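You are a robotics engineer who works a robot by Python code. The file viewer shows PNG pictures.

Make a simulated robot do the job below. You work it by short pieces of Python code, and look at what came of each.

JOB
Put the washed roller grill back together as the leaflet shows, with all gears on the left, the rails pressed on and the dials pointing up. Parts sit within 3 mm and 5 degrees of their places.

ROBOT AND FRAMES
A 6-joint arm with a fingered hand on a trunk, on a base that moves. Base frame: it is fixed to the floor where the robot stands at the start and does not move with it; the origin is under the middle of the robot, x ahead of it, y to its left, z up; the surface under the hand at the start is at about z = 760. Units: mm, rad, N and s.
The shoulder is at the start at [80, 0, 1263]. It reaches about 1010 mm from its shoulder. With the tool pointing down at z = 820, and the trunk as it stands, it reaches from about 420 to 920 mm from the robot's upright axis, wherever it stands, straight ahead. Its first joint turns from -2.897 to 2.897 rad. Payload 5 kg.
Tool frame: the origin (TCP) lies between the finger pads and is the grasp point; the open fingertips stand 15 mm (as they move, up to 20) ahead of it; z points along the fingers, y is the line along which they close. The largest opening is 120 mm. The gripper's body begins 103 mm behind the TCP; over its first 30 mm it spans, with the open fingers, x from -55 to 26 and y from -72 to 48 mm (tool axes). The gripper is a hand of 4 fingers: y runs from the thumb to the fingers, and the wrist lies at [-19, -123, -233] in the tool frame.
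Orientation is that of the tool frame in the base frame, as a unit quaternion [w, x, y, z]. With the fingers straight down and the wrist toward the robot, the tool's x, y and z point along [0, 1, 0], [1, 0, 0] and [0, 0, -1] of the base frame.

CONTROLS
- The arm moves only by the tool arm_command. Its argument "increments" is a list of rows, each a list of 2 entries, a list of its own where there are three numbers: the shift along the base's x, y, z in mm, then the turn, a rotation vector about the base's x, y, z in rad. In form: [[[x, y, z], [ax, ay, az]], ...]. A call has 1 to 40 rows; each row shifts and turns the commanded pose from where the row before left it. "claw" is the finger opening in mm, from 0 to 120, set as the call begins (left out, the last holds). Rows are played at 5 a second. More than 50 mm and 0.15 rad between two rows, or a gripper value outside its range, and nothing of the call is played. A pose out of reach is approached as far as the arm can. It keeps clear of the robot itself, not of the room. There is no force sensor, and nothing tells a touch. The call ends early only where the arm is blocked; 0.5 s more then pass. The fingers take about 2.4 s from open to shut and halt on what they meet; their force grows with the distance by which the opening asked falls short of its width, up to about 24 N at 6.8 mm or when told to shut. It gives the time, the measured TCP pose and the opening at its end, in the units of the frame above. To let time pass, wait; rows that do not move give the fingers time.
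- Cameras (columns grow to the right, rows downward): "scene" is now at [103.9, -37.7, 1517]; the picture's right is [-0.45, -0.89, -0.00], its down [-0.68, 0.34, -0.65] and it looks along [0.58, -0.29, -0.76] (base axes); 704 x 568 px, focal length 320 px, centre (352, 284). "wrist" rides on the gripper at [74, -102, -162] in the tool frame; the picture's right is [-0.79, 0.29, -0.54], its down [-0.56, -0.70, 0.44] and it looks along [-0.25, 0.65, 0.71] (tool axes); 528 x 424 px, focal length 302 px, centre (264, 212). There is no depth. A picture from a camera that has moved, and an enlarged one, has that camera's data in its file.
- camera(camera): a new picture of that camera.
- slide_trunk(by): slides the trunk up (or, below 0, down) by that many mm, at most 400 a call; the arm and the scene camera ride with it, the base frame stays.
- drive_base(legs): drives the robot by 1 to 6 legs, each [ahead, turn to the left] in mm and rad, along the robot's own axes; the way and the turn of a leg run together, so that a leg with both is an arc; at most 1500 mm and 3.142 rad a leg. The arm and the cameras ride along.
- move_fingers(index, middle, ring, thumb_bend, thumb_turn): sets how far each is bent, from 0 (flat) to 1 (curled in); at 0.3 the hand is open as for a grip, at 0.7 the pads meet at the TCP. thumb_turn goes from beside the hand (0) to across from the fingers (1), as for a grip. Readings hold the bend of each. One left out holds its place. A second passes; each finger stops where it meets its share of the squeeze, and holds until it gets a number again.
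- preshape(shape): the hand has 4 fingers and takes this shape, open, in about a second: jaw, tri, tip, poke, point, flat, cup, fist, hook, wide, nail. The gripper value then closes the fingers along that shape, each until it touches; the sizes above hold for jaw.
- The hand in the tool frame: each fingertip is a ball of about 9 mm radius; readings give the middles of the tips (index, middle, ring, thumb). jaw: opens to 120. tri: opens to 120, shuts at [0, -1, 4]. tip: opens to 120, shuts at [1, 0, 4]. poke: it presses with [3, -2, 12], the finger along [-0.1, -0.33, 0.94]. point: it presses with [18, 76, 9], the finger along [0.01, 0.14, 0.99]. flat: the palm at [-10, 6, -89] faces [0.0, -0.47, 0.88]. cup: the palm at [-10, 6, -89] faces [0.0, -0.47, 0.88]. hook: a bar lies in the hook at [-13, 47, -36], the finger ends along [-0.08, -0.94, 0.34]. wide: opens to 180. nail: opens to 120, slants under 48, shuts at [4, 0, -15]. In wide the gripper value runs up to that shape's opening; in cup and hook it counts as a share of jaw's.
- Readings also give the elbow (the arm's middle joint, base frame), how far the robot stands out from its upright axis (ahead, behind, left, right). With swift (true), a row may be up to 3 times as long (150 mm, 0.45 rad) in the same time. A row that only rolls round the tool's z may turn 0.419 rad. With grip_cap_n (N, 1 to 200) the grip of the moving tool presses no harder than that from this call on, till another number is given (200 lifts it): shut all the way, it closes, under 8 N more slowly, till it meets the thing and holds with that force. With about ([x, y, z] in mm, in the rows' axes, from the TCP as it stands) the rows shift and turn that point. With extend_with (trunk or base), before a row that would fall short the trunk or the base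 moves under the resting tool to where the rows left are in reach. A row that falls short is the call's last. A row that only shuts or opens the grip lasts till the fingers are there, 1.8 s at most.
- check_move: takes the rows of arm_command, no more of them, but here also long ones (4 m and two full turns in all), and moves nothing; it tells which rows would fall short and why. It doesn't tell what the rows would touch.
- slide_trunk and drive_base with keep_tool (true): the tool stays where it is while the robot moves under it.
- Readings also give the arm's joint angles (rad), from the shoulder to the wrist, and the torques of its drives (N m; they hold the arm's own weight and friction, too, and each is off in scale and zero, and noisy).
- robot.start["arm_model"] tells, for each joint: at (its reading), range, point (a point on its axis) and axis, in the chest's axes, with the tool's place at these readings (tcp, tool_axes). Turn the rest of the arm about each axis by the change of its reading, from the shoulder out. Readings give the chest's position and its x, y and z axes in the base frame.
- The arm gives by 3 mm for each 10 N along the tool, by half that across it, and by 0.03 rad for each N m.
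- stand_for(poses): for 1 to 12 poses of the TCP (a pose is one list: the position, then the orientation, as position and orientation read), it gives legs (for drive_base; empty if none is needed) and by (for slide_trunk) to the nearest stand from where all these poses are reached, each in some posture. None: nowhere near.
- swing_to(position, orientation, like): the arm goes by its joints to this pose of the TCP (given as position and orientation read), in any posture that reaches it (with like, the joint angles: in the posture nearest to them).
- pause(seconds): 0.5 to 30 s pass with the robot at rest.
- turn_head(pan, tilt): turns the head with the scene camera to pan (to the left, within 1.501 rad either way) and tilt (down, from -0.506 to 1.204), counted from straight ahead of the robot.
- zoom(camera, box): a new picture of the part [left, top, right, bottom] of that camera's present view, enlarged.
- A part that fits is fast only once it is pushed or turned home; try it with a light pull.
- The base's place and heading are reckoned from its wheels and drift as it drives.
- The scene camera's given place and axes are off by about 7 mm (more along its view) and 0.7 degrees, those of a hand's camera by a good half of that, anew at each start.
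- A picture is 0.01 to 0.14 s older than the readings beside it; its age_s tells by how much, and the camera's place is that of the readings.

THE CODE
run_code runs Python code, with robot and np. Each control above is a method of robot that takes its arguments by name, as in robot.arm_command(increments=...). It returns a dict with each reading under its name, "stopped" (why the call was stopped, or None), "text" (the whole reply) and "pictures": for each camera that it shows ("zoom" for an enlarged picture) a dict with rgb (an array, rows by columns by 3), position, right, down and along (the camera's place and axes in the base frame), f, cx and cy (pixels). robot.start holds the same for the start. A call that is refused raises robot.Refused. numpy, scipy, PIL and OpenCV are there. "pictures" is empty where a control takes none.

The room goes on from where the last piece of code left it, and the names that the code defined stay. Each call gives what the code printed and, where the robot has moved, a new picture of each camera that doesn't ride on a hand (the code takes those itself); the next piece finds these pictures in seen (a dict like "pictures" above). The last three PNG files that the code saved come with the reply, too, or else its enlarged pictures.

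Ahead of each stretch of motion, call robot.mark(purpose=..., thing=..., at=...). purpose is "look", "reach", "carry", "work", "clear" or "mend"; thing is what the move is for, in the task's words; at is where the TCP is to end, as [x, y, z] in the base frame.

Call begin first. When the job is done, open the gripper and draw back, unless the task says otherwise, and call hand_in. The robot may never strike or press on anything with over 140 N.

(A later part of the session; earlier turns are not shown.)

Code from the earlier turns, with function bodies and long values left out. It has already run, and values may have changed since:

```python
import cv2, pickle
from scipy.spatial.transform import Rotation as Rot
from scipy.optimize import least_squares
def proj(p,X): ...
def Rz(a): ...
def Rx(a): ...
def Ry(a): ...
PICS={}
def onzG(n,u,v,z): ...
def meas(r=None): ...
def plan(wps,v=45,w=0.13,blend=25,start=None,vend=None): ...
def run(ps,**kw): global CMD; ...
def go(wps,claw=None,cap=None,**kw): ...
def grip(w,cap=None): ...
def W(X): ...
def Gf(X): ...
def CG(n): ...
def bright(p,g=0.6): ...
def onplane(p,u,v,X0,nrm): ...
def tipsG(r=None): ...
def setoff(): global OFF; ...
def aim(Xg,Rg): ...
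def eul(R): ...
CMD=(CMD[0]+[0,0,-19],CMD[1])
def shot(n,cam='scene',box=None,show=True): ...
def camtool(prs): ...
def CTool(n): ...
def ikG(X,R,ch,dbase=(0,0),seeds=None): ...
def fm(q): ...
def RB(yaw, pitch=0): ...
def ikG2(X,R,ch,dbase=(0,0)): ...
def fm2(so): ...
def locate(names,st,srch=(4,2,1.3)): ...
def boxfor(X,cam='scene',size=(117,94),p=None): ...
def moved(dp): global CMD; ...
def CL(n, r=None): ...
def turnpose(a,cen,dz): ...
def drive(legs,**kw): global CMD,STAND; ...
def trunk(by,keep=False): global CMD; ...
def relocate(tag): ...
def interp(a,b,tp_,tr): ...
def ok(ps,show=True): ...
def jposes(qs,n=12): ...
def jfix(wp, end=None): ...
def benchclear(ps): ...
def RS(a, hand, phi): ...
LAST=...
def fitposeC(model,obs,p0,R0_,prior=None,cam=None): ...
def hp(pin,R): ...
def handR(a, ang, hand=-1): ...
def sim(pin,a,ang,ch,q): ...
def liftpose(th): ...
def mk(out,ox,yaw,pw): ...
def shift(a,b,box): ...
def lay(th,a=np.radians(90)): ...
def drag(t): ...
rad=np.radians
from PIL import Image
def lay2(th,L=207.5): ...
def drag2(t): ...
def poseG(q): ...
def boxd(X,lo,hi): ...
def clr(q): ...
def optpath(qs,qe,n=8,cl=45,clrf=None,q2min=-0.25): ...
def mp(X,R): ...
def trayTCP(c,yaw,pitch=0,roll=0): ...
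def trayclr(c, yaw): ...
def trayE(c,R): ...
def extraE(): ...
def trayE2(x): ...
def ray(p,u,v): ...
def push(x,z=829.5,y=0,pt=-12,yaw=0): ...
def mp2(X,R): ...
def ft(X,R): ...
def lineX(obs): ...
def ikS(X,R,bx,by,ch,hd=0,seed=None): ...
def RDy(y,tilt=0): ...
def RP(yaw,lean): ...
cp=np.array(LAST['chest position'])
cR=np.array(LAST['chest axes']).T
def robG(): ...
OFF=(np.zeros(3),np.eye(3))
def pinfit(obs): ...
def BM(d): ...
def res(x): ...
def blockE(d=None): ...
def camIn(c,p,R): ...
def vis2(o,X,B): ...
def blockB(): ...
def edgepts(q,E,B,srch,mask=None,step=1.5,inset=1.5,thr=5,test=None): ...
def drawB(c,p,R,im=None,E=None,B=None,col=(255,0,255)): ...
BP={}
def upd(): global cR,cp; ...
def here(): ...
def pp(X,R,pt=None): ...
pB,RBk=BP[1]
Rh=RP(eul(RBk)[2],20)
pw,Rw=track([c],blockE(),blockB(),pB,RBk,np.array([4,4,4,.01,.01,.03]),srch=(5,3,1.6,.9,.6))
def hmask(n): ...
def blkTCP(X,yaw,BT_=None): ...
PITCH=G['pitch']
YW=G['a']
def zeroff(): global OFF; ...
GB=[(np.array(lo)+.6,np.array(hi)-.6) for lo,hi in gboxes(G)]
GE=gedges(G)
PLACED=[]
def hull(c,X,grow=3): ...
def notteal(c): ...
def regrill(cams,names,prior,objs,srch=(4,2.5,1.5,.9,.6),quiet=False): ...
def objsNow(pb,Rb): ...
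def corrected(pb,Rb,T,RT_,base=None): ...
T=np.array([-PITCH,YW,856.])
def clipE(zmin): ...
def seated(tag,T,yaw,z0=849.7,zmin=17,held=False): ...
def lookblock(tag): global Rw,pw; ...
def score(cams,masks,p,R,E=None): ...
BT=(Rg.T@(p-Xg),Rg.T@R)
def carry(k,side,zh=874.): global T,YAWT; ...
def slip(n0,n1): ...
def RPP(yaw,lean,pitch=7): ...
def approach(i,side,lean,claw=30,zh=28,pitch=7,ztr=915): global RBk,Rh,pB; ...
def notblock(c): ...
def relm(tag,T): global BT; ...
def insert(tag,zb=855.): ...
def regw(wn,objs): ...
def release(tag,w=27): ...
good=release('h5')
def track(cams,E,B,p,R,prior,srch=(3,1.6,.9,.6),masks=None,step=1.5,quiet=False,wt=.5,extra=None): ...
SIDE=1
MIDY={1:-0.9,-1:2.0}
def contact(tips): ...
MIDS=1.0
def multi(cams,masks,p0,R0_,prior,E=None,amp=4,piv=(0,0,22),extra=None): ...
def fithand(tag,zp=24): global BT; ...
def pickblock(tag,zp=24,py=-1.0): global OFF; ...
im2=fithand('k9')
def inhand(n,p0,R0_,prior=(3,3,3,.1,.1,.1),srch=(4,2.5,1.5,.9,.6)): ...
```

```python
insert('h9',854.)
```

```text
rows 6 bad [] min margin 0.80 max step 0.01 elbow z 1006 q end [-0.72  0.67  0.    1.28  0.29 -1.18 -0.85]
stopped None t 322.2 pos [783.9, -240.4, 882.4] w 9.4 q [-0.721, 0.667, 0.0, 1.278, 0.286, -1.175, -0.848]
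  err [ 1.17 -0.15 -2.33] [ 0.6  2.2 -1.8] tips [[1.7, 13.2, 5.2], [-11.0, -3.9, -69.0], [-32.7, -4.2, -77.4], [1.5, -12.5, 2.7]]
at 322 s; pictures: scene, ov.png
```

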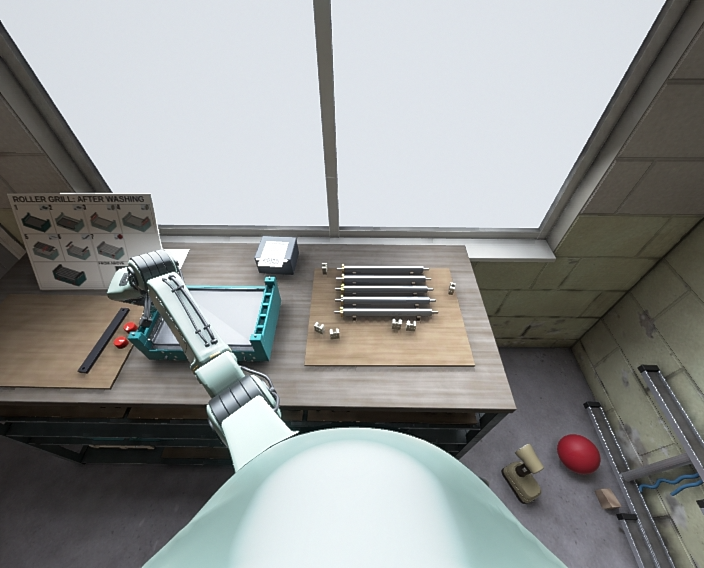

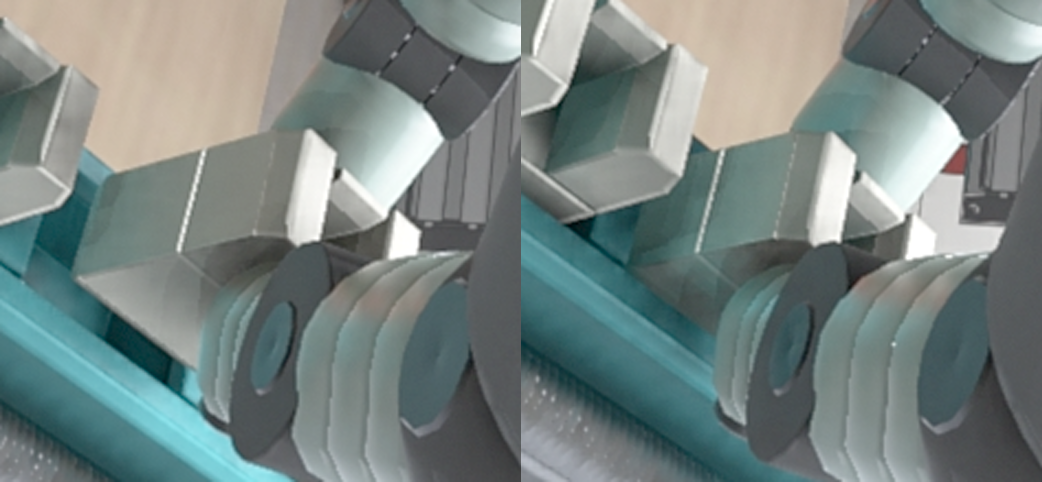

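```python
good=release('h9');print(good)
if good:
    approach(8,1,35,claw=28);im=lookblock('k8');Image.fromarray(im).save('k.png')
    assert np.linalg.norm(pw-pB)<6
    im2=pickblock('k8');Image.fromarray(im2).save('blk.png')
```

```text
stopped None t 323.9 pos [784.0, -240.2, 882.2] w 26.7 q [-0.721, 0.667, 0.0, 1.278, 0.286, -1.173, -0.848]
  err [ 1.27  0.05 -2.53] [ 0.6  1.8 -2.2] tips [[1.5, 23.0, 4.9], [-11.2, -3.7, -56.7], [-33.1, -7.8, -65.0], [0.5, -24.1, 3.9]]
  track [ -0.  150.2 850. ] [ 0.3 -1.1  0.3] n [65] med [0.12] sd [0.6 0.5 0.5 0.7 0.5 0.7]
  seat score 41 reg 60
True
TCP clear of grill 29
rows 23 bad [] min margin 0.44 max step 0.17 elbow z 939 q end [ 0.68  0.88  0.    0.63  0.96 -1.4  -2.3 ]
stopped None t 329.0 pos [637.0, -1089.9, 822.6] w 27.2 q [0.677, 0.871, 0.0, 0.635, 0.958, -1.401, -2.3]
  err [ 0.    1.14 -2.72] [-0.8  1.2  1.2] tips [[1.5, 23.0, 4.9], [-10.8, -3.7, -54.8], [-33.1, -7.8, -65.0], [0.5, -24.1, 3.9]]
  track [ 147.1 -698.3  769.5] [  0.1  -0.2 -13.5] n [106] med [0.06] sd [0.7 0.3 0.5 0.3 0.4 0.4]
  vs scene [-0.4  1.8 -0.5]
rows 5 bad [] min margin 0.47 max step 0.04 elbow z 1070 q end [ 0.67  0.9   0.    0.5   0.98 -1.34 -2.38]
stopped None t 330.5 pos [636.9, -1087.9, 797.0] w 27.2 q [0.674, 0.904, 0.0, 0.489, 0.977, -1.335, -2.393]
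  err [-1.02  0.67 -2.73] [-0.8  1.2  1.2] tips [[1.5, 23.0, 4.9], [-10.8, -3.7, -54.8], [-33.1, -7.8, -65.0], [0.5, -24.1, 3.9]]
  tips [[-1.5, 23.5, 25.4], [-1.4, -23.4, 21.1]]
stopped None t 332.0 pos [637.6, -1088.0, 796.1] w 9.3 q [0.674, 0.902, 0.0, 0.49, 0.977, -1.335, -2.393]
  err [-0.32  0.57 -3.63] [-0.2  3.   1.1] tips [[2.5, 13.4, 4.7], [-11.9, -4.5, -61.1], [-33.4, -7.9, -70.8], [-0.7, -13.6, 2.4]]
  multi [ 146.5 -696.1  770.7] [  1.   -0.1 -11.2] score 57
  tips in block [[-0.4, 12.7, 21.5], [-0.2, -14.6, 22.5]]
at 332 s; pictures: scene, ov.png, k.png, blk.png
```

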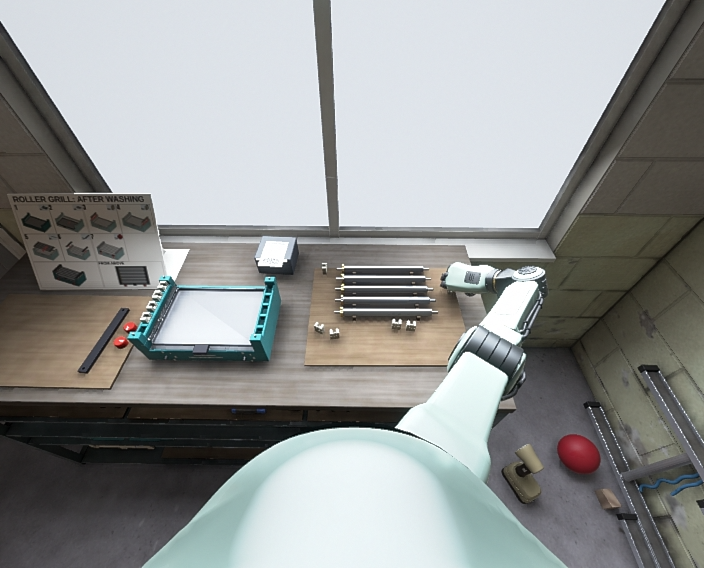

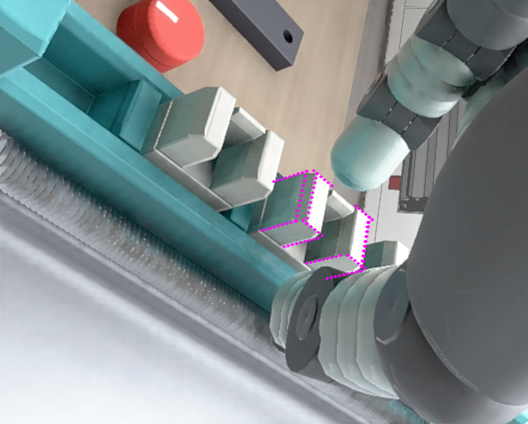

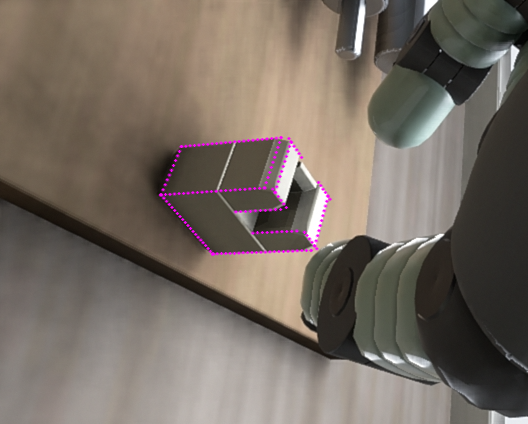

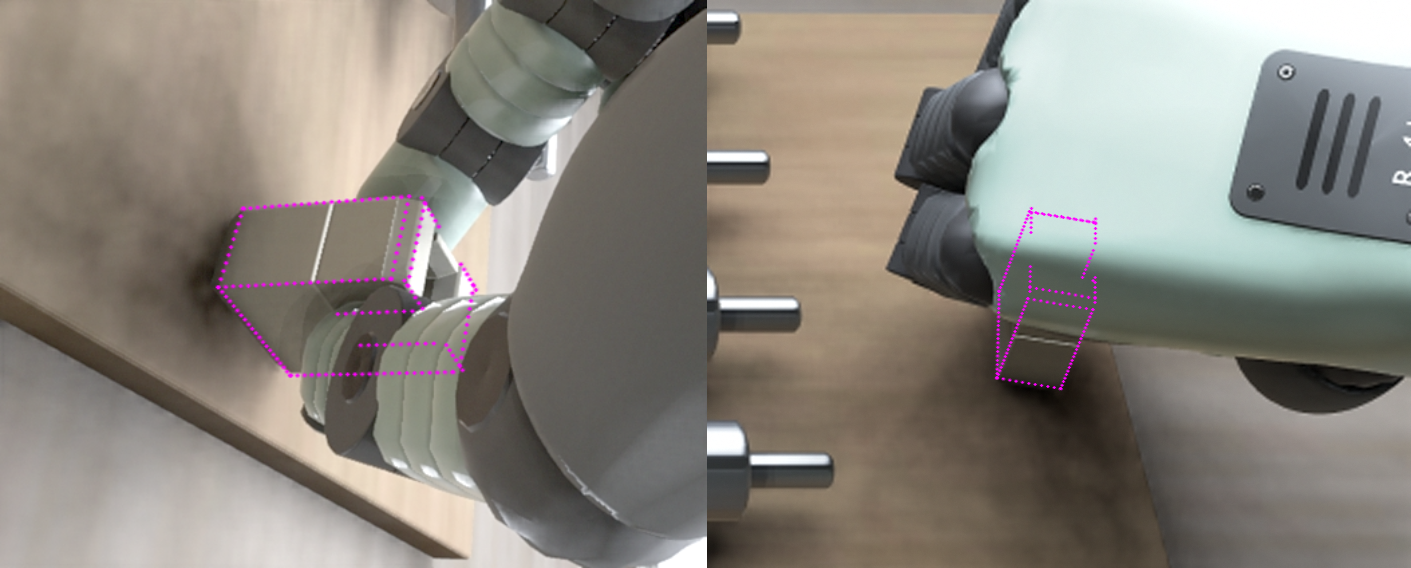

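```python
def carry(k,side,zh=874.):
    global T,YAWT
    upd();zeroff();Xg,Rg=here();b0=Xg+Rg@BT[0];y0=eul(Rg@BT[1])[2];YAWT=0 if side>0 else 180;T=np.array([k*PITCH,side*YW,zh]);dy=(YAWT-y0+180)%360-180
    Th=T+[{2:-4.,-2:2.}.get(k,-1.),1.,0]
    d=T[:2]-b0[:2];L=np.linalg.norm(d);u=d/L
    wp=[aim(Xg+[0,0,42],Rg)]
    if side>0:
        t=(-205-b0[1])/d[1];m=b0[:2]+d*max(t,.08)
        wp+=[aim(*blkTCP([m[0],m[1],908],y0+dy*.45)),aim(*blkTCP(np.r_[Th[:2]-u*45,908],YAWT))]
    else: wp+=[aim(*blkTCP(np.r_[Th[:2]-u*min(60,L*.5),903],y0+dy*.9))]
    wp+=[aim(*blkTCP(Th+[0,0,26],YAWT)),aim(*blkTCP(Th,YAWT))]
    ps=plan(wp,v=45,w=0.145,blend=14)
    X=np.array([Gf(p+R@BT[0]) for p,R in ps]);over=(abs(X[:,1]+YW)<32)&(np.linalg.norm(X[:,:2]-Th[:2],axis=1)>4);print('lowest over right wall',X[over,2].min() if over.any() else None)
    assert not over.any() or X[over,2].min()>892
    robot.mark(purpose='carry',thing='bearing block (%s wall)'%('left' if side>0 else 'right'),at=aim(*blkTCP(T-[0,0,18],YAWT))[0].tolist());assert ok(ps,False)
    r=run(ps);assert not r['stopped']
carry(-2,1);pb,Rb=relm('h8',T)
```

```text
lowest over right wall 907.2999999999997
rows 25 bad [] min margin 0.44 max step 0.24 elbow z 918 q end [-0.87  0.46  0.    1.63  0.04 -1.15 -0.83]
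stopped None t 337.4 pos [714.5, -216.9, 896.0] w 8.5 q [-0.874, 0.454, 0.0, 1.623, 0.04, -1.14, -0.822]
  err [-0.32  0.2  -2.72] [ 1.9  1.5 -0.1] tips [[2.5, 13.4, 4.7], [-10.8, -3.2, -68.5], [-33.5, -5.2, -78.5], [-0.7, -13.6, 2.4]]
  by arm [-70.2 151.  870.3] [ 0.2 -0.4  0.4]
   [(41, [-72.6, 149.3, 873.1]), (32, [-74.8, 147.7, 875.1]), (38, [-68.2, 149.0, 868.7])]
  wrist  [-72.6 149.3 873.1] [ 0.2 -0.8  0.5]
  track [-72.6 149.2 873.1] [ 0.3 -1.1  0.6] n [61, 0] med [0.1] sd [0.5 0.4 0.3 0.5 0.5 0.5]
at 337 s; pictures: scene, ov.png
```

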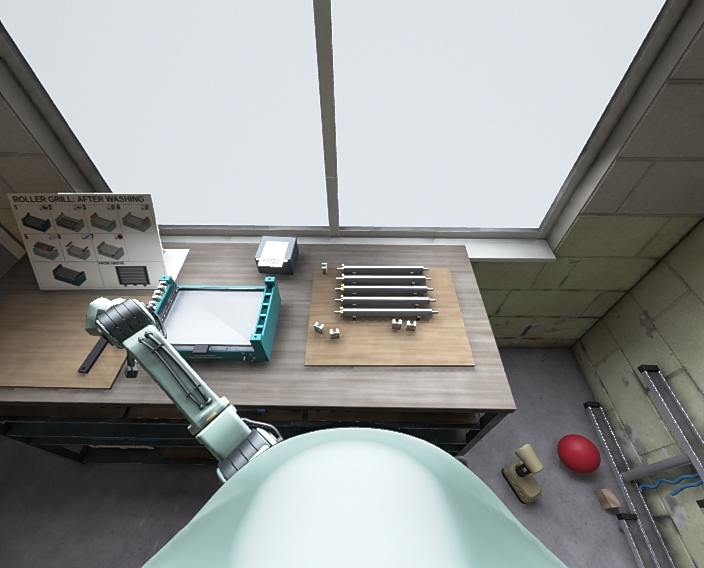

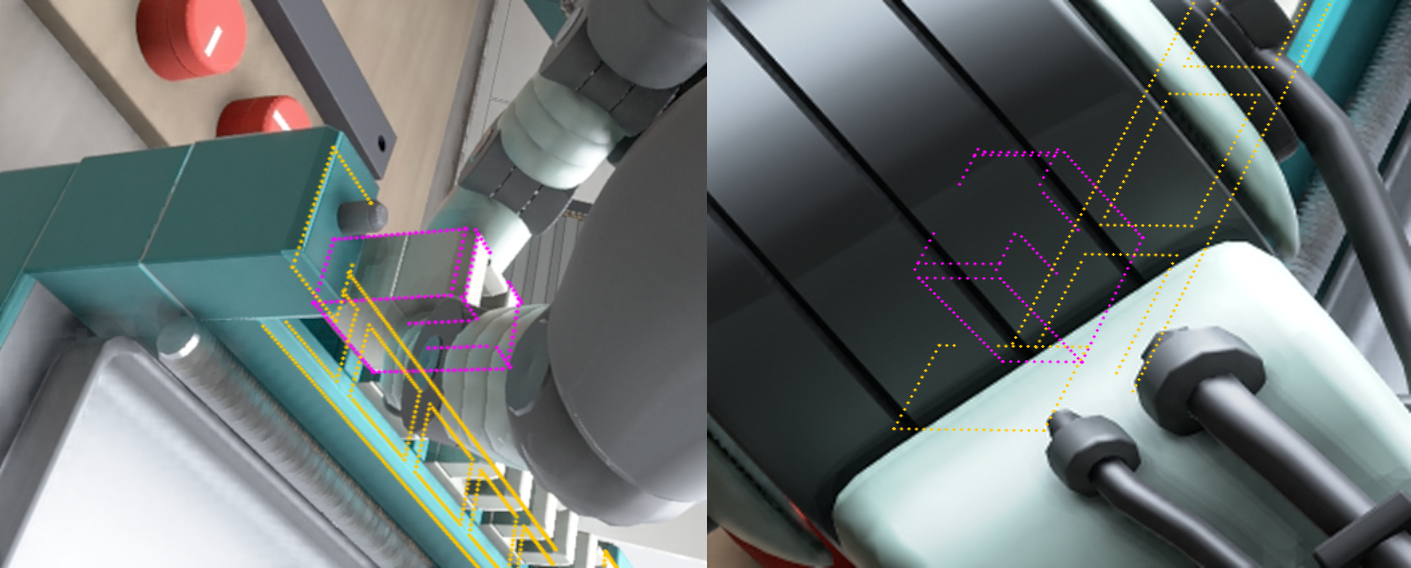

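```python
def moreE():
    E=[]
    for s in(1,-1):
        for sx in(1,-1):
            for y in(137.0,164.3):
                E.append(((sx*103.8,s*y,823),(sx*103.8,s*y,877)));E.append(((sx*85.95,s*y,865),(sx*85.95,s*y,877)))
    return np.array(E,float)
GE0=GE.copy();GE=np.r_[GE0,moreE()]
shot('h8z','wrist',box=[150,210,300,330],show=False)
def handreg(pts,prior=(3,3,3,.004,.004,.004),mean=(0,0,0)):
    ctr=np.array([0,0,860.])
    def res(x):
        R=Rot.from_rotvec(x[3:]).as_matrix();o=[]
        for n,X,u,v in pts:
            c=CL(n);Xw=R@(np.array(X,float)-ctr)+ctr+x[:3];o.append((proj(c,Xw)-[u+.5,v+.5])*np.linalg.norm(Xw-c['position'])/c['f']/.3)
        return np.concatenate(o+[(x-np.r_[mean,0,0,0])/prior])
    r=least_squares(res,np.zeros(6));print(np.round(r.x,3),np.round(r.fun[:-6]*.3,1));R=Rot.from_rotvec(r.x[3:]).as_matrix();return (ctr+r.x[:3]-R@ctr,R)
Xg,Rg=here();pa,Ra=Xg+Rg@BT[0],Rg@BT[1]
wn=['h8w','h8wa'];ims=[]
for d0 in([-2.2,1.5,0],[-2.2,1.5,1.5],[0,1.5,0]):
    cs0=[CL(n) for n in wn]
    for c in cs0:c['position']=c['position']-d0
    cw,dw=regrill(cs0,wn,(3,3,3,.004,.004,.004),objsNow(pa-d0,Ra),srch=(2,1.3,.9,.6));print(np.round((pa-d0-dw[0])@dw[1],1))
c=camIn({**CL('h8z'),'position':CL('h8z')['position']-d0},*dw);a=drawB(c,np.zeros(3),np.eye(3),bright(c),GE,GB,(255,200,0))
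Image.fromarray(np.hstack([cv2.resize(a,None,fx=1.5,fy=1.5),cv2.resize(bright(PICS['h8w']),None,fx=1.5,fy=1.5)])).save('ov.png')
print(proj(c,[-94.77,150.33,887.1]),proj(c,[-90.1,130.3,849.6]))
```

```text
track [ -1.4  -1.3 862.4] [-0.1  0.1  0.1] n [66, 54] med [0.19, 0.12] sd [0.9 0.7 0.6 0.2 0.1 0.2]
[-66.4 150.8 867.9]
  track [ -1.5  -1.3 861. ] [-0.1  0.1  0.1] n [66, 55] med [0.19, 0.12] sd [0.9 0.7 0.6 0.2 0.1 0.2]
[-66.3 150.9 867.9]
  track [ -3.4  -1.1 862.3] [-0.1  0.1  0.1] n [65, 55] med [0.18, 0.13] sd [0.9 0.7 0.6 0.2 0.1 0.2]
[-66.5 150.7 868. ]
[309.41 144.33] [106.45 267.17]
at 337 s; pictures: ov.png
```

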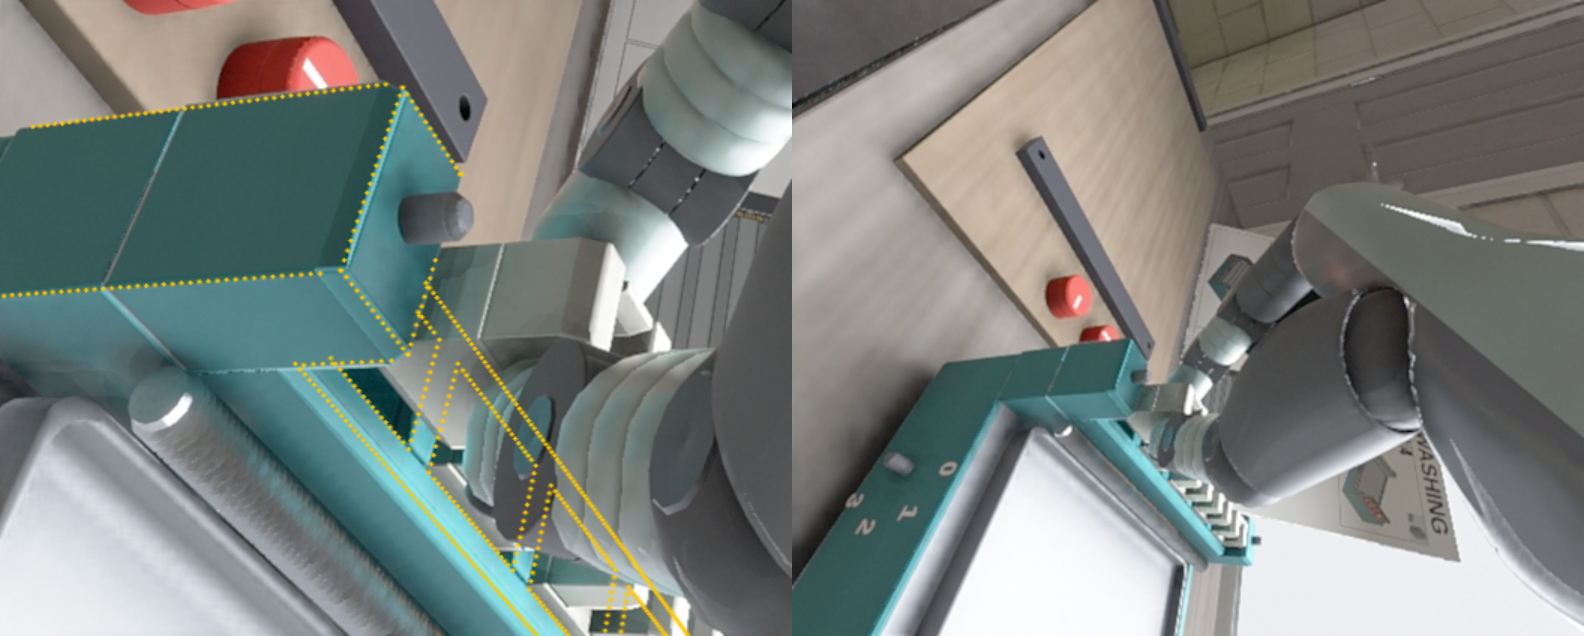

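```python
pb=np.array([-67.0,150.1,868.8]);Rb=Ra
Tx=np.array([-71.8,150.3,0]);RT_=np.eye(3)
r=go([corrected(pb,Rb,Tx+[0,0,868],RT_),corrected(pb,Rb,Tx+[0,0,854.5],RT_)],v=4,w=0.03,blend=1.2)
shot('h8i','wrist',box=[130,190,330,350],show=False);Image.fromarray(slip('h8wa','h8i')).save('ov.png')
```

```text
rows 7 bad [] min margin 0.85 max step 0.01 elbow z 950 q end [-0.88  0.44  0.    1.61  0.03 -1.12 -0.81]
stopped None t 339.0 pos [710.9, -213.7, 882.7] w 8.4 q [-0.885, 0.445, 0.0, 1.604, 0.026, -1.119, -0.806]
  err [ 0.34  1.6  -1.73] [-1.5  0.9 -3.3] tips [[2.5, 13.4, 4.7], [-10.8, -3.2, -68.5], [-33.5, -5.2, -78.5], [-0.7, -13.6, 2.4]]
at 339 s; pictures: scene, ov.png
```

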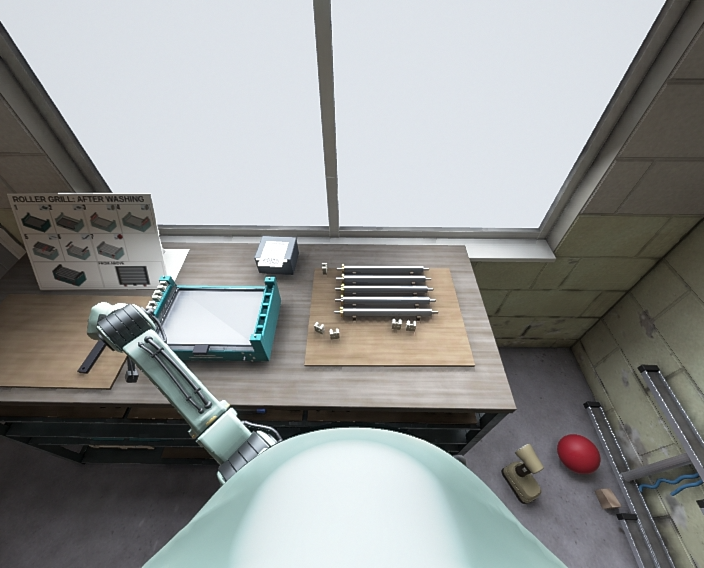

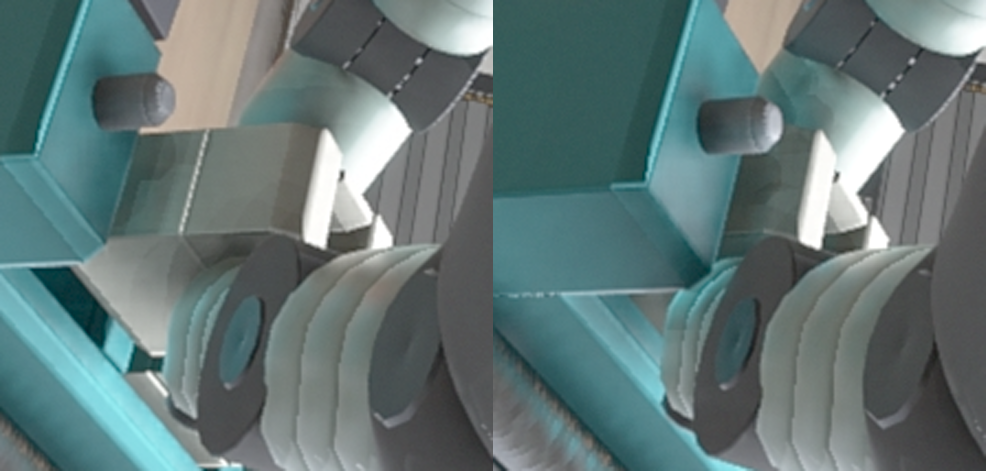

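```python
good=release('h8');print(good)
for n,u,v in[('w68a',265,316),('w68a',362,307)]:
    for xx in(10,12): print(np.round(onplane(CTool(n),u,v,np.array([xx,0,0.]),np.array([1.,0,0])),1),end=' ')
print(PICS['w68a']['last']['fingertips'])
shot('r75','scene',box=boxfor([215,-315,790],size=(40,32)));print(onzG('r75',352,284,790))
```

```text
stopped None t 340.7 pos [710.7, -213.3, 882.2] w 25.8 q [-0.885, 0.445, 0.0, 1.604, 0.026, -1.117, -0.806]
  err [ 0.14  2.   -2.23] [-1.5  0.9 -3.3] tips [[0.9, 22.9, 5.4], [-12.6, -4.5, -56.2], [-32.4, -8.4, -64.6], [-0.1, -24.8, 3.7]]
  track [-71.4 150.1 849.1] [0.2 1.9 0.6] n [40] med [0.17] sd [0.7 0.5 0.4 0.8 0.6 1. ]
  seat score 17 reg 67
True
[ 10.  -32.7 -19.8] [ 12.  -34.8 -24.3] [ 10.  -38.7 -49.6] [ 12.  -40.6 -53.2] [[2.0, 18.4, 5.7], [-10.7, -3.6, -58.1], [-33.5, -7.2, -67.9], [0.0, -21.7, 3.1]]
[ 214.7  -315.16  790.  ]
at 341 s; pictures: scene, ov.png, r75.png
```

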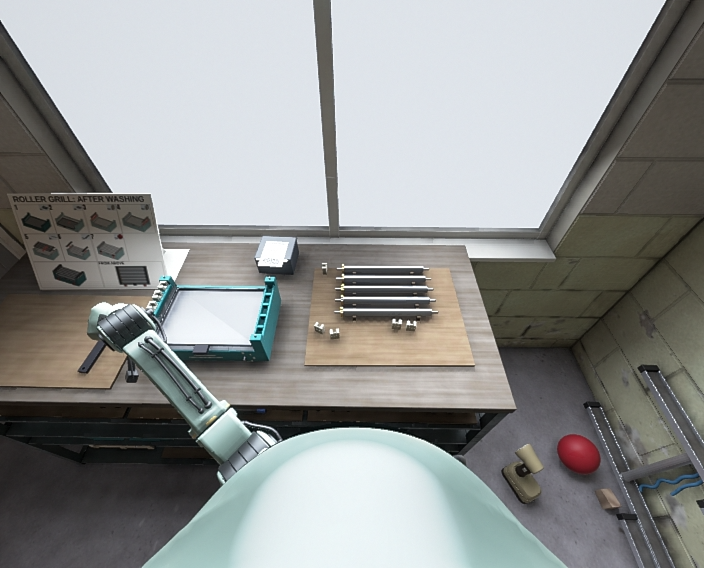

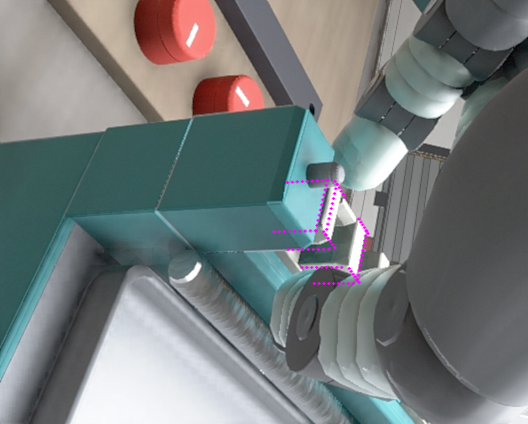

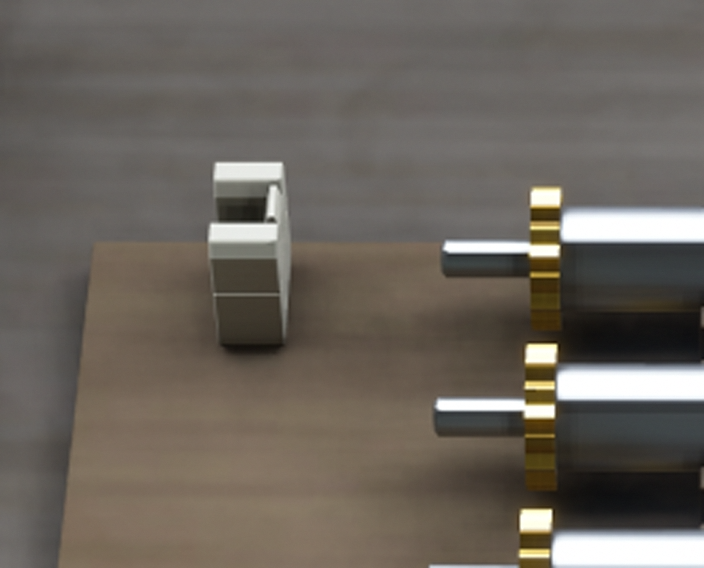

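```python
SIDE=-1
approach(0,-1,30,claw=25,pitch=5);im=lookblock('k0');Image.fromarray(im).save('k.png')
assert np.linalg.norm(pw-pB)<6
im2=pickblock('k0',24,-0.5);Image.fromarray(im2).save('blk.png');shot('z76','scene',box=boxfor([0,150,870],size=(84,68)));
```

```text
TCP clear of grill 30
rows 17 bad [] min margin 0.58 max step 0.15 elbow z 951 q end [ 0.07  0.81  0.    0.81  0.81 -1.25 -1.92]
stopped None t 344.7 pos [849.3, -731.6, 823.1] w 24.3 q [0.063, 0.805, 0.0, 0.81, 0.81, -1.241, -1.923]
  err [ 0.25  1.52 -2.42] [0.7 2.1 1.3] tips [[1.4, 22.3, 5.1], [-12.4, -4.0, -56.2], [-32.4, -8.4, -64.6], [-0.7, -22.4, 4.0]]
  track [ 227.4 -289.7  770. ] [   0.     0.2 -179.9] n [105] med [0.12] sd [0.6 0.5 0.6 0.4 0.4 0.5]
  vs scene [-0.9  1.9  0. ]
rows 5 bad [] min margin 0.69 max step 0.03 elbow z 1048 q end [ 0.06  0.82  0.    0.72  0.83 -1.19 -1.98]
stopped None t 346.1 pos [848.7, -729.2, 798.6] w 24.3 q [0.059, 0.813, 0.0, 0.719, 0.833, -1.183, -1.984]
  err [-0.64  2.02 -1.67] [0.2 2.1 3.2] tips [[1.4, 22.3, 5.1], [-12.4, -4.0, -56.2], [-32.4, -8.4, -64.6], [-0.7, -22.4, 4.0]]
  tips [[1.7, -23.6, 25.4], [-0.3, 21.1, 23.5]]
stopped None t 347.6 pos [848.5, -729.3, 798.4] w 7.6 q [0.059, 0.812, 0.0, 0.721, 0.833, -1.183, -1.984]
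  err [-0.84  1.92 -1.87] [0.7 2.1 1.3] tips [[1.6, 11.2, 4.9], [-11.8, -4.2, -62.5], [-32.9, -7.3, -71.6], [-0.5, -14.7, 2.8]]
  multi [ 227.7 -287.8  770.4] [  -0.2    1.8 -176.5] score 53
  tips in block [[0.9, -10.6, 24.0], [1.3, 15.4, 24.6]]
at 348 s; pictures: scene, k.png, blk.png, z76.png
```

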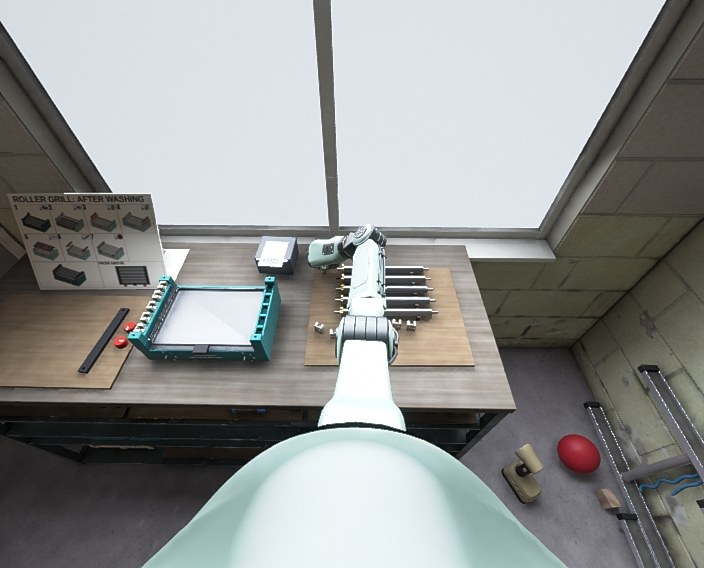

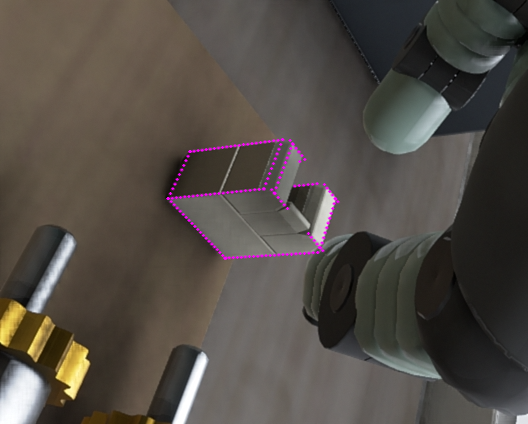

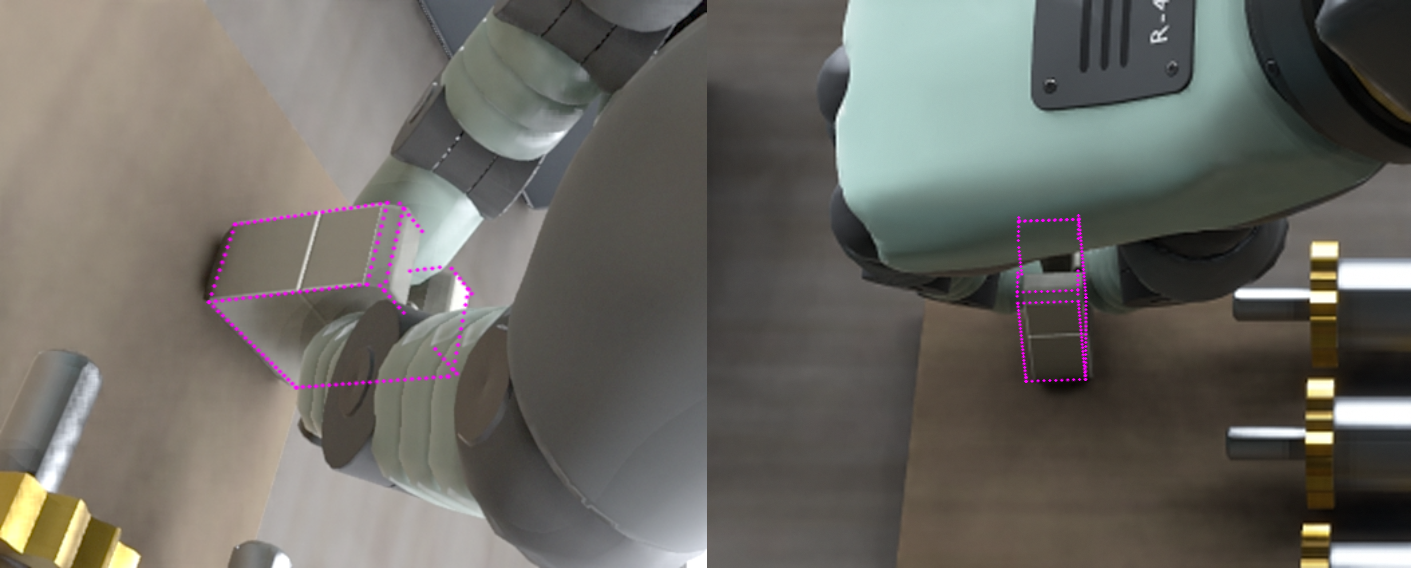

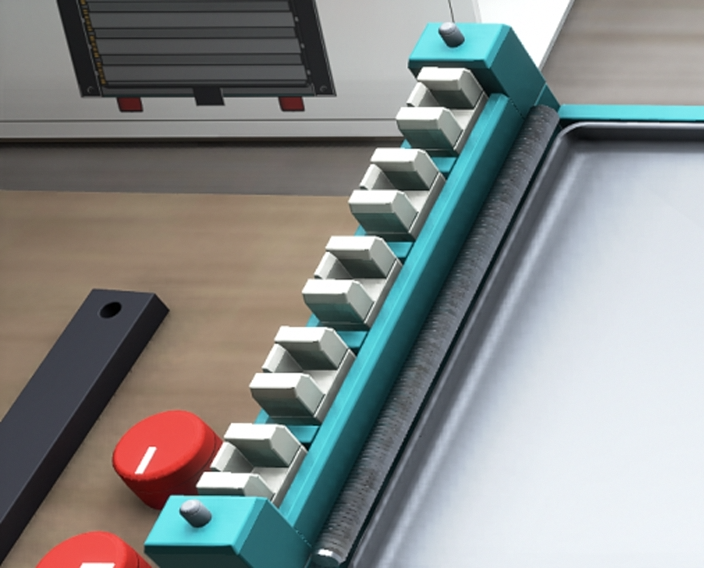

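```python
MIDY[-1]=2.3;MIDS=0.4
carry(2,-1);pb,Rb=relm('h0',T)
```

```text
lowest over right wall 899.4246901812079
rows 11 bad [] min margin 0.46 max step 0.21 elbow z 948 q end [-0.21  0.43  0.    1.73  0.57 -1.49 -1.3 ]
stopped None t 350.2 pos [742.8, -545.0, 898.8] w 7.4 q [-0.211, 0.431, 0.0, 1.723, 0.572, -1.487, -1.299]
  err [-1.43  0.9  -2.59] [2.7 4.7 3.7] tips [[1.6, 11.2, 4.9], [-10.8, -2.6, -68.6], [-32.5, -5.6, -78.8], [-0.5, -14.7, 2.8]]
  by arm [  65.  -149.5  870.4] [  0.1  -1.  179.4]
   [(279, [66.8, -149.2, 871.6]), (236, [66.7, -149.7, 872.4]), (295, [66.7, -149.3, 871.8])]
  wrist  [  66.7 -149.3  871.8] [ -0.1  -1.1 179.6]
  track [  66.2 -149.7  872.1] [  0.1  -1.4 179.1] n [72, 26] med [0.08, 0.09] sd [0.3 0.2 0.3 0.4 0.4 0.4]
at 350 s; pictures: scene, ov.png
```

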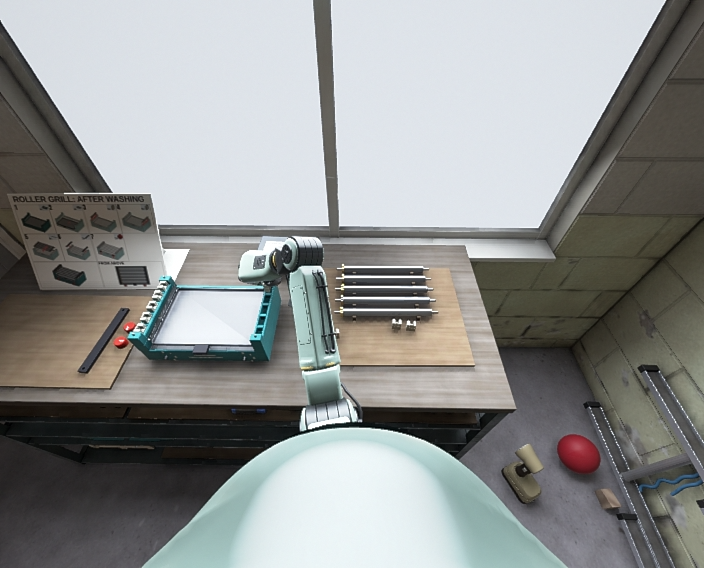

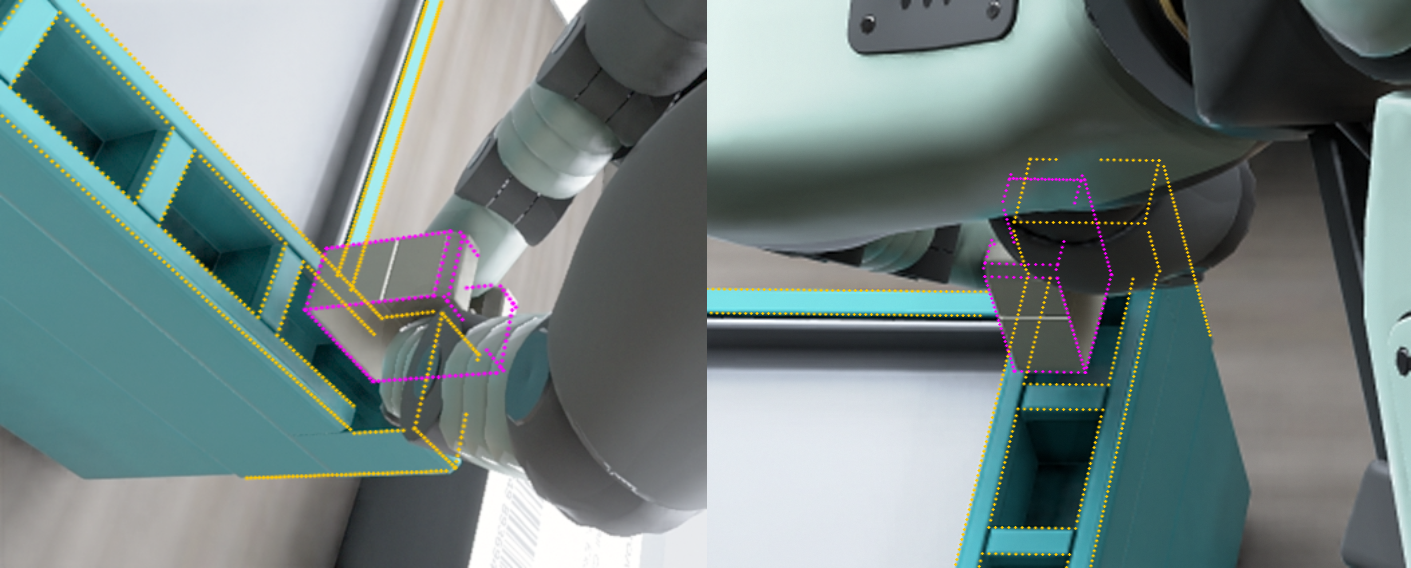

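```python
def insert(tag,zb=854.5):
    Tx=T*[1,1,0];RT_=Rz(rad(YAWT))
    if abs(T[0])>70: Tx[0]=np.sign(T[0])*71.9
    z1=max(867.5,pb[2]-3)
    r=go([corrected(pb,Rb,Tx+[0,0,z1],RT_),corrected(pb,Rb,Tx+[0,0,zb],RT_)],v=4.2,w=0.03,blend=1.3)
    shot(tag+'i','wrist',box=[130,190,330,350],show=False);Image.fromarray(slip(tag+'wa',tag+'i')).save('ov.png')
insert('h0')
```

```text
rows 7 bad [] min margin 0.53 max step 0.02 elbow z 944 q end [-0.2   0.42  0.    1.69  0.58 -1.43 -1.36]
stopped None t 351.9 pos [748.8, -546.3, 882.1] w 7.4 q [-0.208, 0.412, 0.0, 1.691, 0.581, -1.429, -1.353]
  err [ 0.12  1.9  -1.69] [ 2.2  5.4 -2.3] tips [[1.6, 11.2, 4.9], [-10.8, -2.6, -68.6], [-32.5, -5.6, -78.8], [-0.5, -14.7, 2.8]]
at 352 s; pictures: scene, ov.png
```

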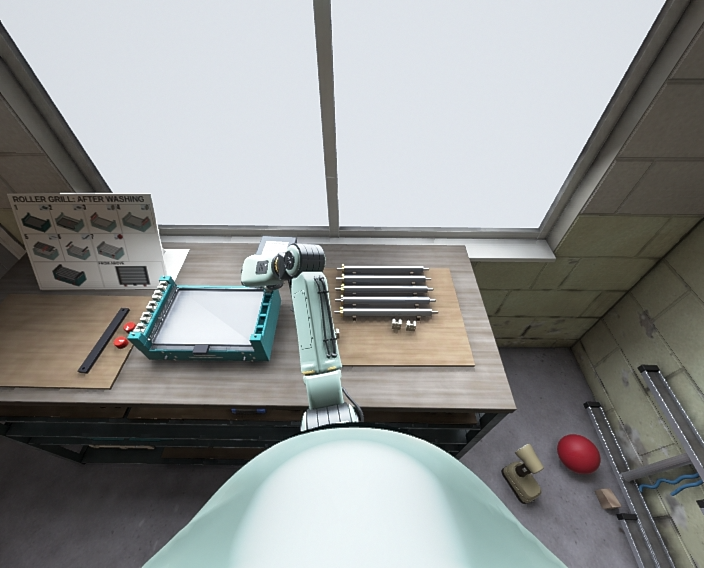

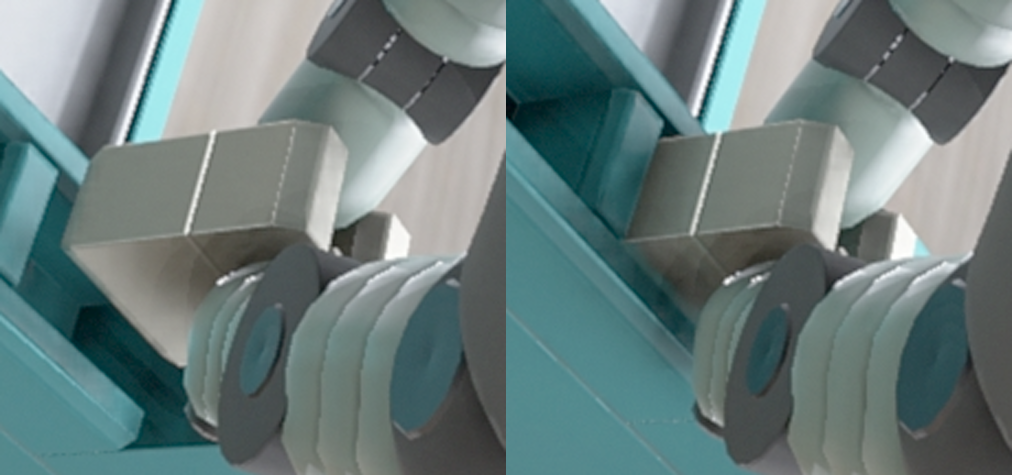

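```python
CAMP=np.array([[74+a,-102+b,-162+c] for a in(-18,20) for b in(-20,18) for c in(-20,16)],float)
def camclear(X,R): return boxd(X+CAMP@R.T,(-104,-164,700),(104,164,887)).min()
for i,lean in[(2,12),(2,15),(3,20),(6,25),(7,28)]:
    R=RPP((eul(BP[i][1])[2]-90+180)%360-180,lean,7);print(i,lean,round(camclear(BP[i][0]+[0,0,25],R)))
good=release('h0');print(good)
if good:
    approach(2,-1,13,claw=28);im=lookblock('k2');Image.fromarray(im).save('k.png')
    assert np.linalg.norm(pw-pB)<6
    im2=pickblock('k2',24,-0.8);Image.fromarray(im2).save('blk.png')
```

```text
2 12 15
2 15 9
3 20 65
6 25 178
7 28 209
stopped None t 353.3 pos [748.7, -546.3, 882.2] w 27.0 q [-0.208, 0.412, 0.0, 1.691, 0.581, -1.429, -1.353]
  err [ 0.02  1.9  -1.59] [ 2.2  5.4 -2.3] tips [[0.7, 22.9, 5.3], [-11.2, -5.4, -58.5], [-32.9, -7.8, -66.7], [-0.2, -24.5, 2.9]]
  track [  72.  -150.3  850. ] [ -0.1   0.2 179.9] n [41] med [0.11] sd [0.6 0.5 0.4 0.8 0.5 0.8]
  seat score 30 reg 260
True
TCP clear of grill 33
rows 19 bad [] min margin 0.32 max step 0.14 elbow z 915 q end [-0.45  0.24  0.    1.82 -0.72 -1.66  0.64]
stopped None t 357.4 pos [628.7, -656.3, 823.2] w 27.1 q [-0.452, 0.232, 0.0, 1.82, -0.721, -1.649, 0.646]
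  err [-0.25  0.48 -2.66] [ 0.1 -1.7  4.4] tips [[0.7, 22.9, 5.3], [-11.3, -4.0, -55.6], [-33.8, -8.0, -65.2], [-0.2, -24.5, 2.9]]
  track [  -7.3 -293.5  770.5] [-0.2  0.  63.6] n [89] med [0.04] sd [0.3 0.6 0.8 0.4 0.3 0.4]
  vs scene [-1.1  0.3  0.5]
rows 5 bad [] min margin 0.36 max step 0.02 elbow z 912 q end [-0.45  0.22  0.    1.77 -0.72 -1.6   0.69]
stopped None t 358.7 pos [628.7, -655.0, 799.1] w 27.1 q [-0.454, 0.215, 0.0, 1.772, -0.721, -1.599, 0.691]
  err [ 0.31  1.95 -1.89] [ 1.9 -1.   4.2] tips [[0.7, 22.9, 5.3], [-11.3, -4.0, -55.6], [-33.8, -8.0, -65.2], [-0.2, -24.5, 2.9]]
  tips [[0.9, -22.6, 26.0], [0.6, 24.8, 23.0]]
stopped None t 360.2 pos [628.6, -654.9, 799.3] w 9.9 q [-0.454, 0.215, 0.0, 1.772, -0.719, -1.599, 0.691]
  err [ 0.21  2.05 -1.69] [ 2.1 -0.8  6.1] tips [[2.2, 10.6, 5.5], [-10.4, -4.3, -59.9], [-33.2, -7.9, -70.7], [-0.4, -17.0, 3.0]]
  multi [  -7.  -293.8  771. ] [-1.2  0.3 71.4] score 109
  tips in block [[1.0, -10.5, 23.6], [2.7, 17.2, 23.8]]
at 360 s; pictures: scene, ov.png, k.png, blk.png
```

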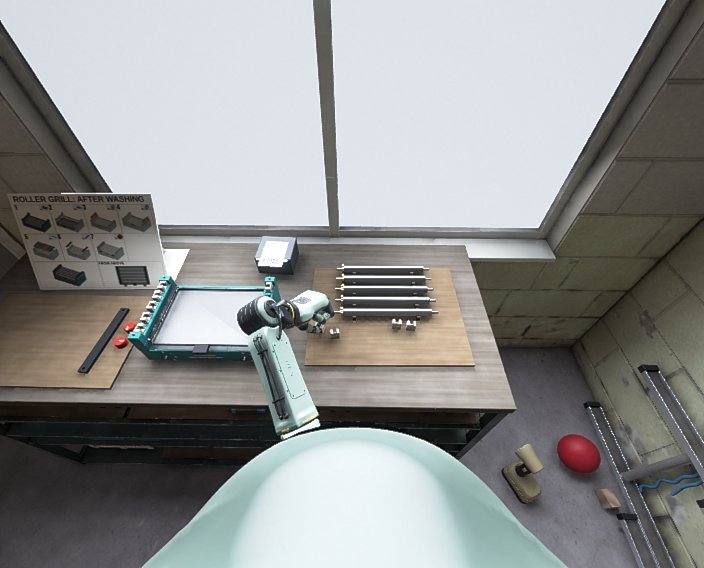

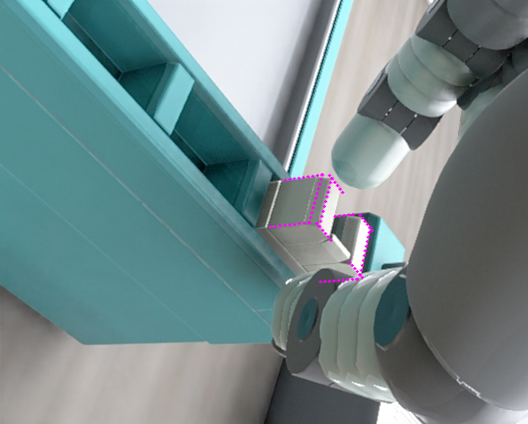

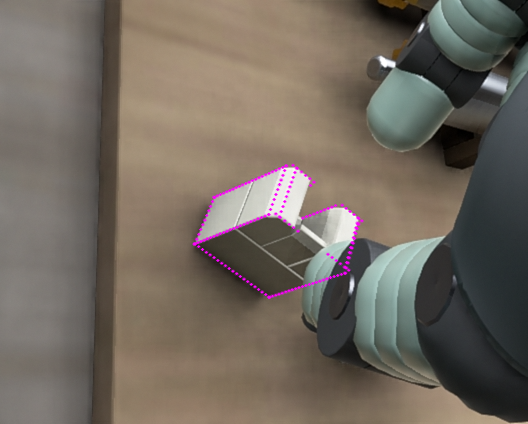

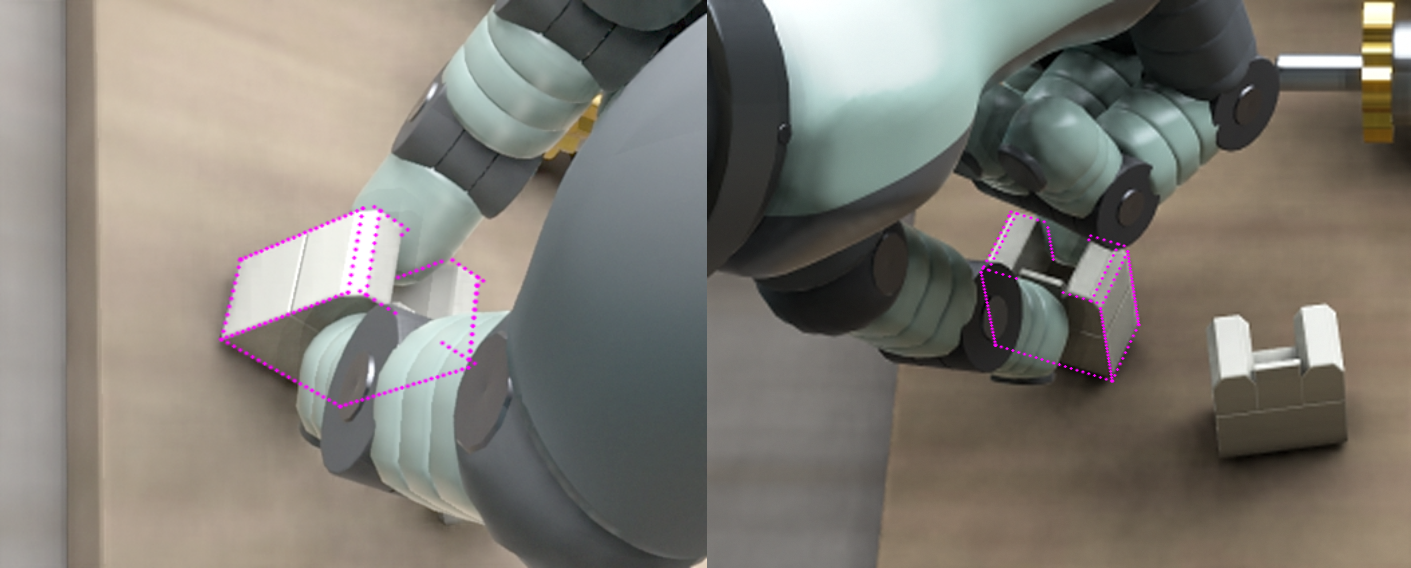

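```python
MIDS=0.7;MIDY[-1]=2.6
def contact(tips):
    def f(p,R):
        t=(tips-p)@R;k=1 if SIDE>0 else 0
        return np.array([(t[k,0]-0.8)/.8,(t[:,1].mean()-MIDY[SIDE])/MIDS])
    return f
carry(1,-1);pb,Rb=relm('h2',T)
```

```text
lowest over right wall 899.8272584237166
rows 18 bad [] min margin 0.29 max step 0.14 elbow z 909 q end [-0.2   0.48  0.    1.69  0.62 -1.66 -1.07]
stopped None t 364.3 pos [713.9, -533.8, 900.4] w 8.9 q [-0.201, 0.48, 0.0, 1.689, 0.616, -1.651, -1.073]
  err [-0.16  1.21 -1.23] [ 0.4  0.8 -2.6] tips [[2.2, 12.3, 4.6], [-10.7, -2.7, -68.2], [-32.8, -6.2, -76.4], [0.8, -15.4, 3.3]]
  by arm [  33.9 -148.2  871.3] [ -0.3   0.5 179. ]
   [(218, [36.3, -148.1, 870.5]), (206, [35.8, -148.7, 872.1]), (218, [36.3, -148.1, 870.5])]
  wrist  [  36.3 -148.1  870.5] [ -0.1   0.8 179.2]
  track [  35.8 -148.8  871.4] [ -0.8   1.  178.4] n [77, 51] med [0.13, 0.25] sd [0.3 0.2 0.4 0.4 0.4 0.4]
at 364 s; pictures: scene, ov.png
```

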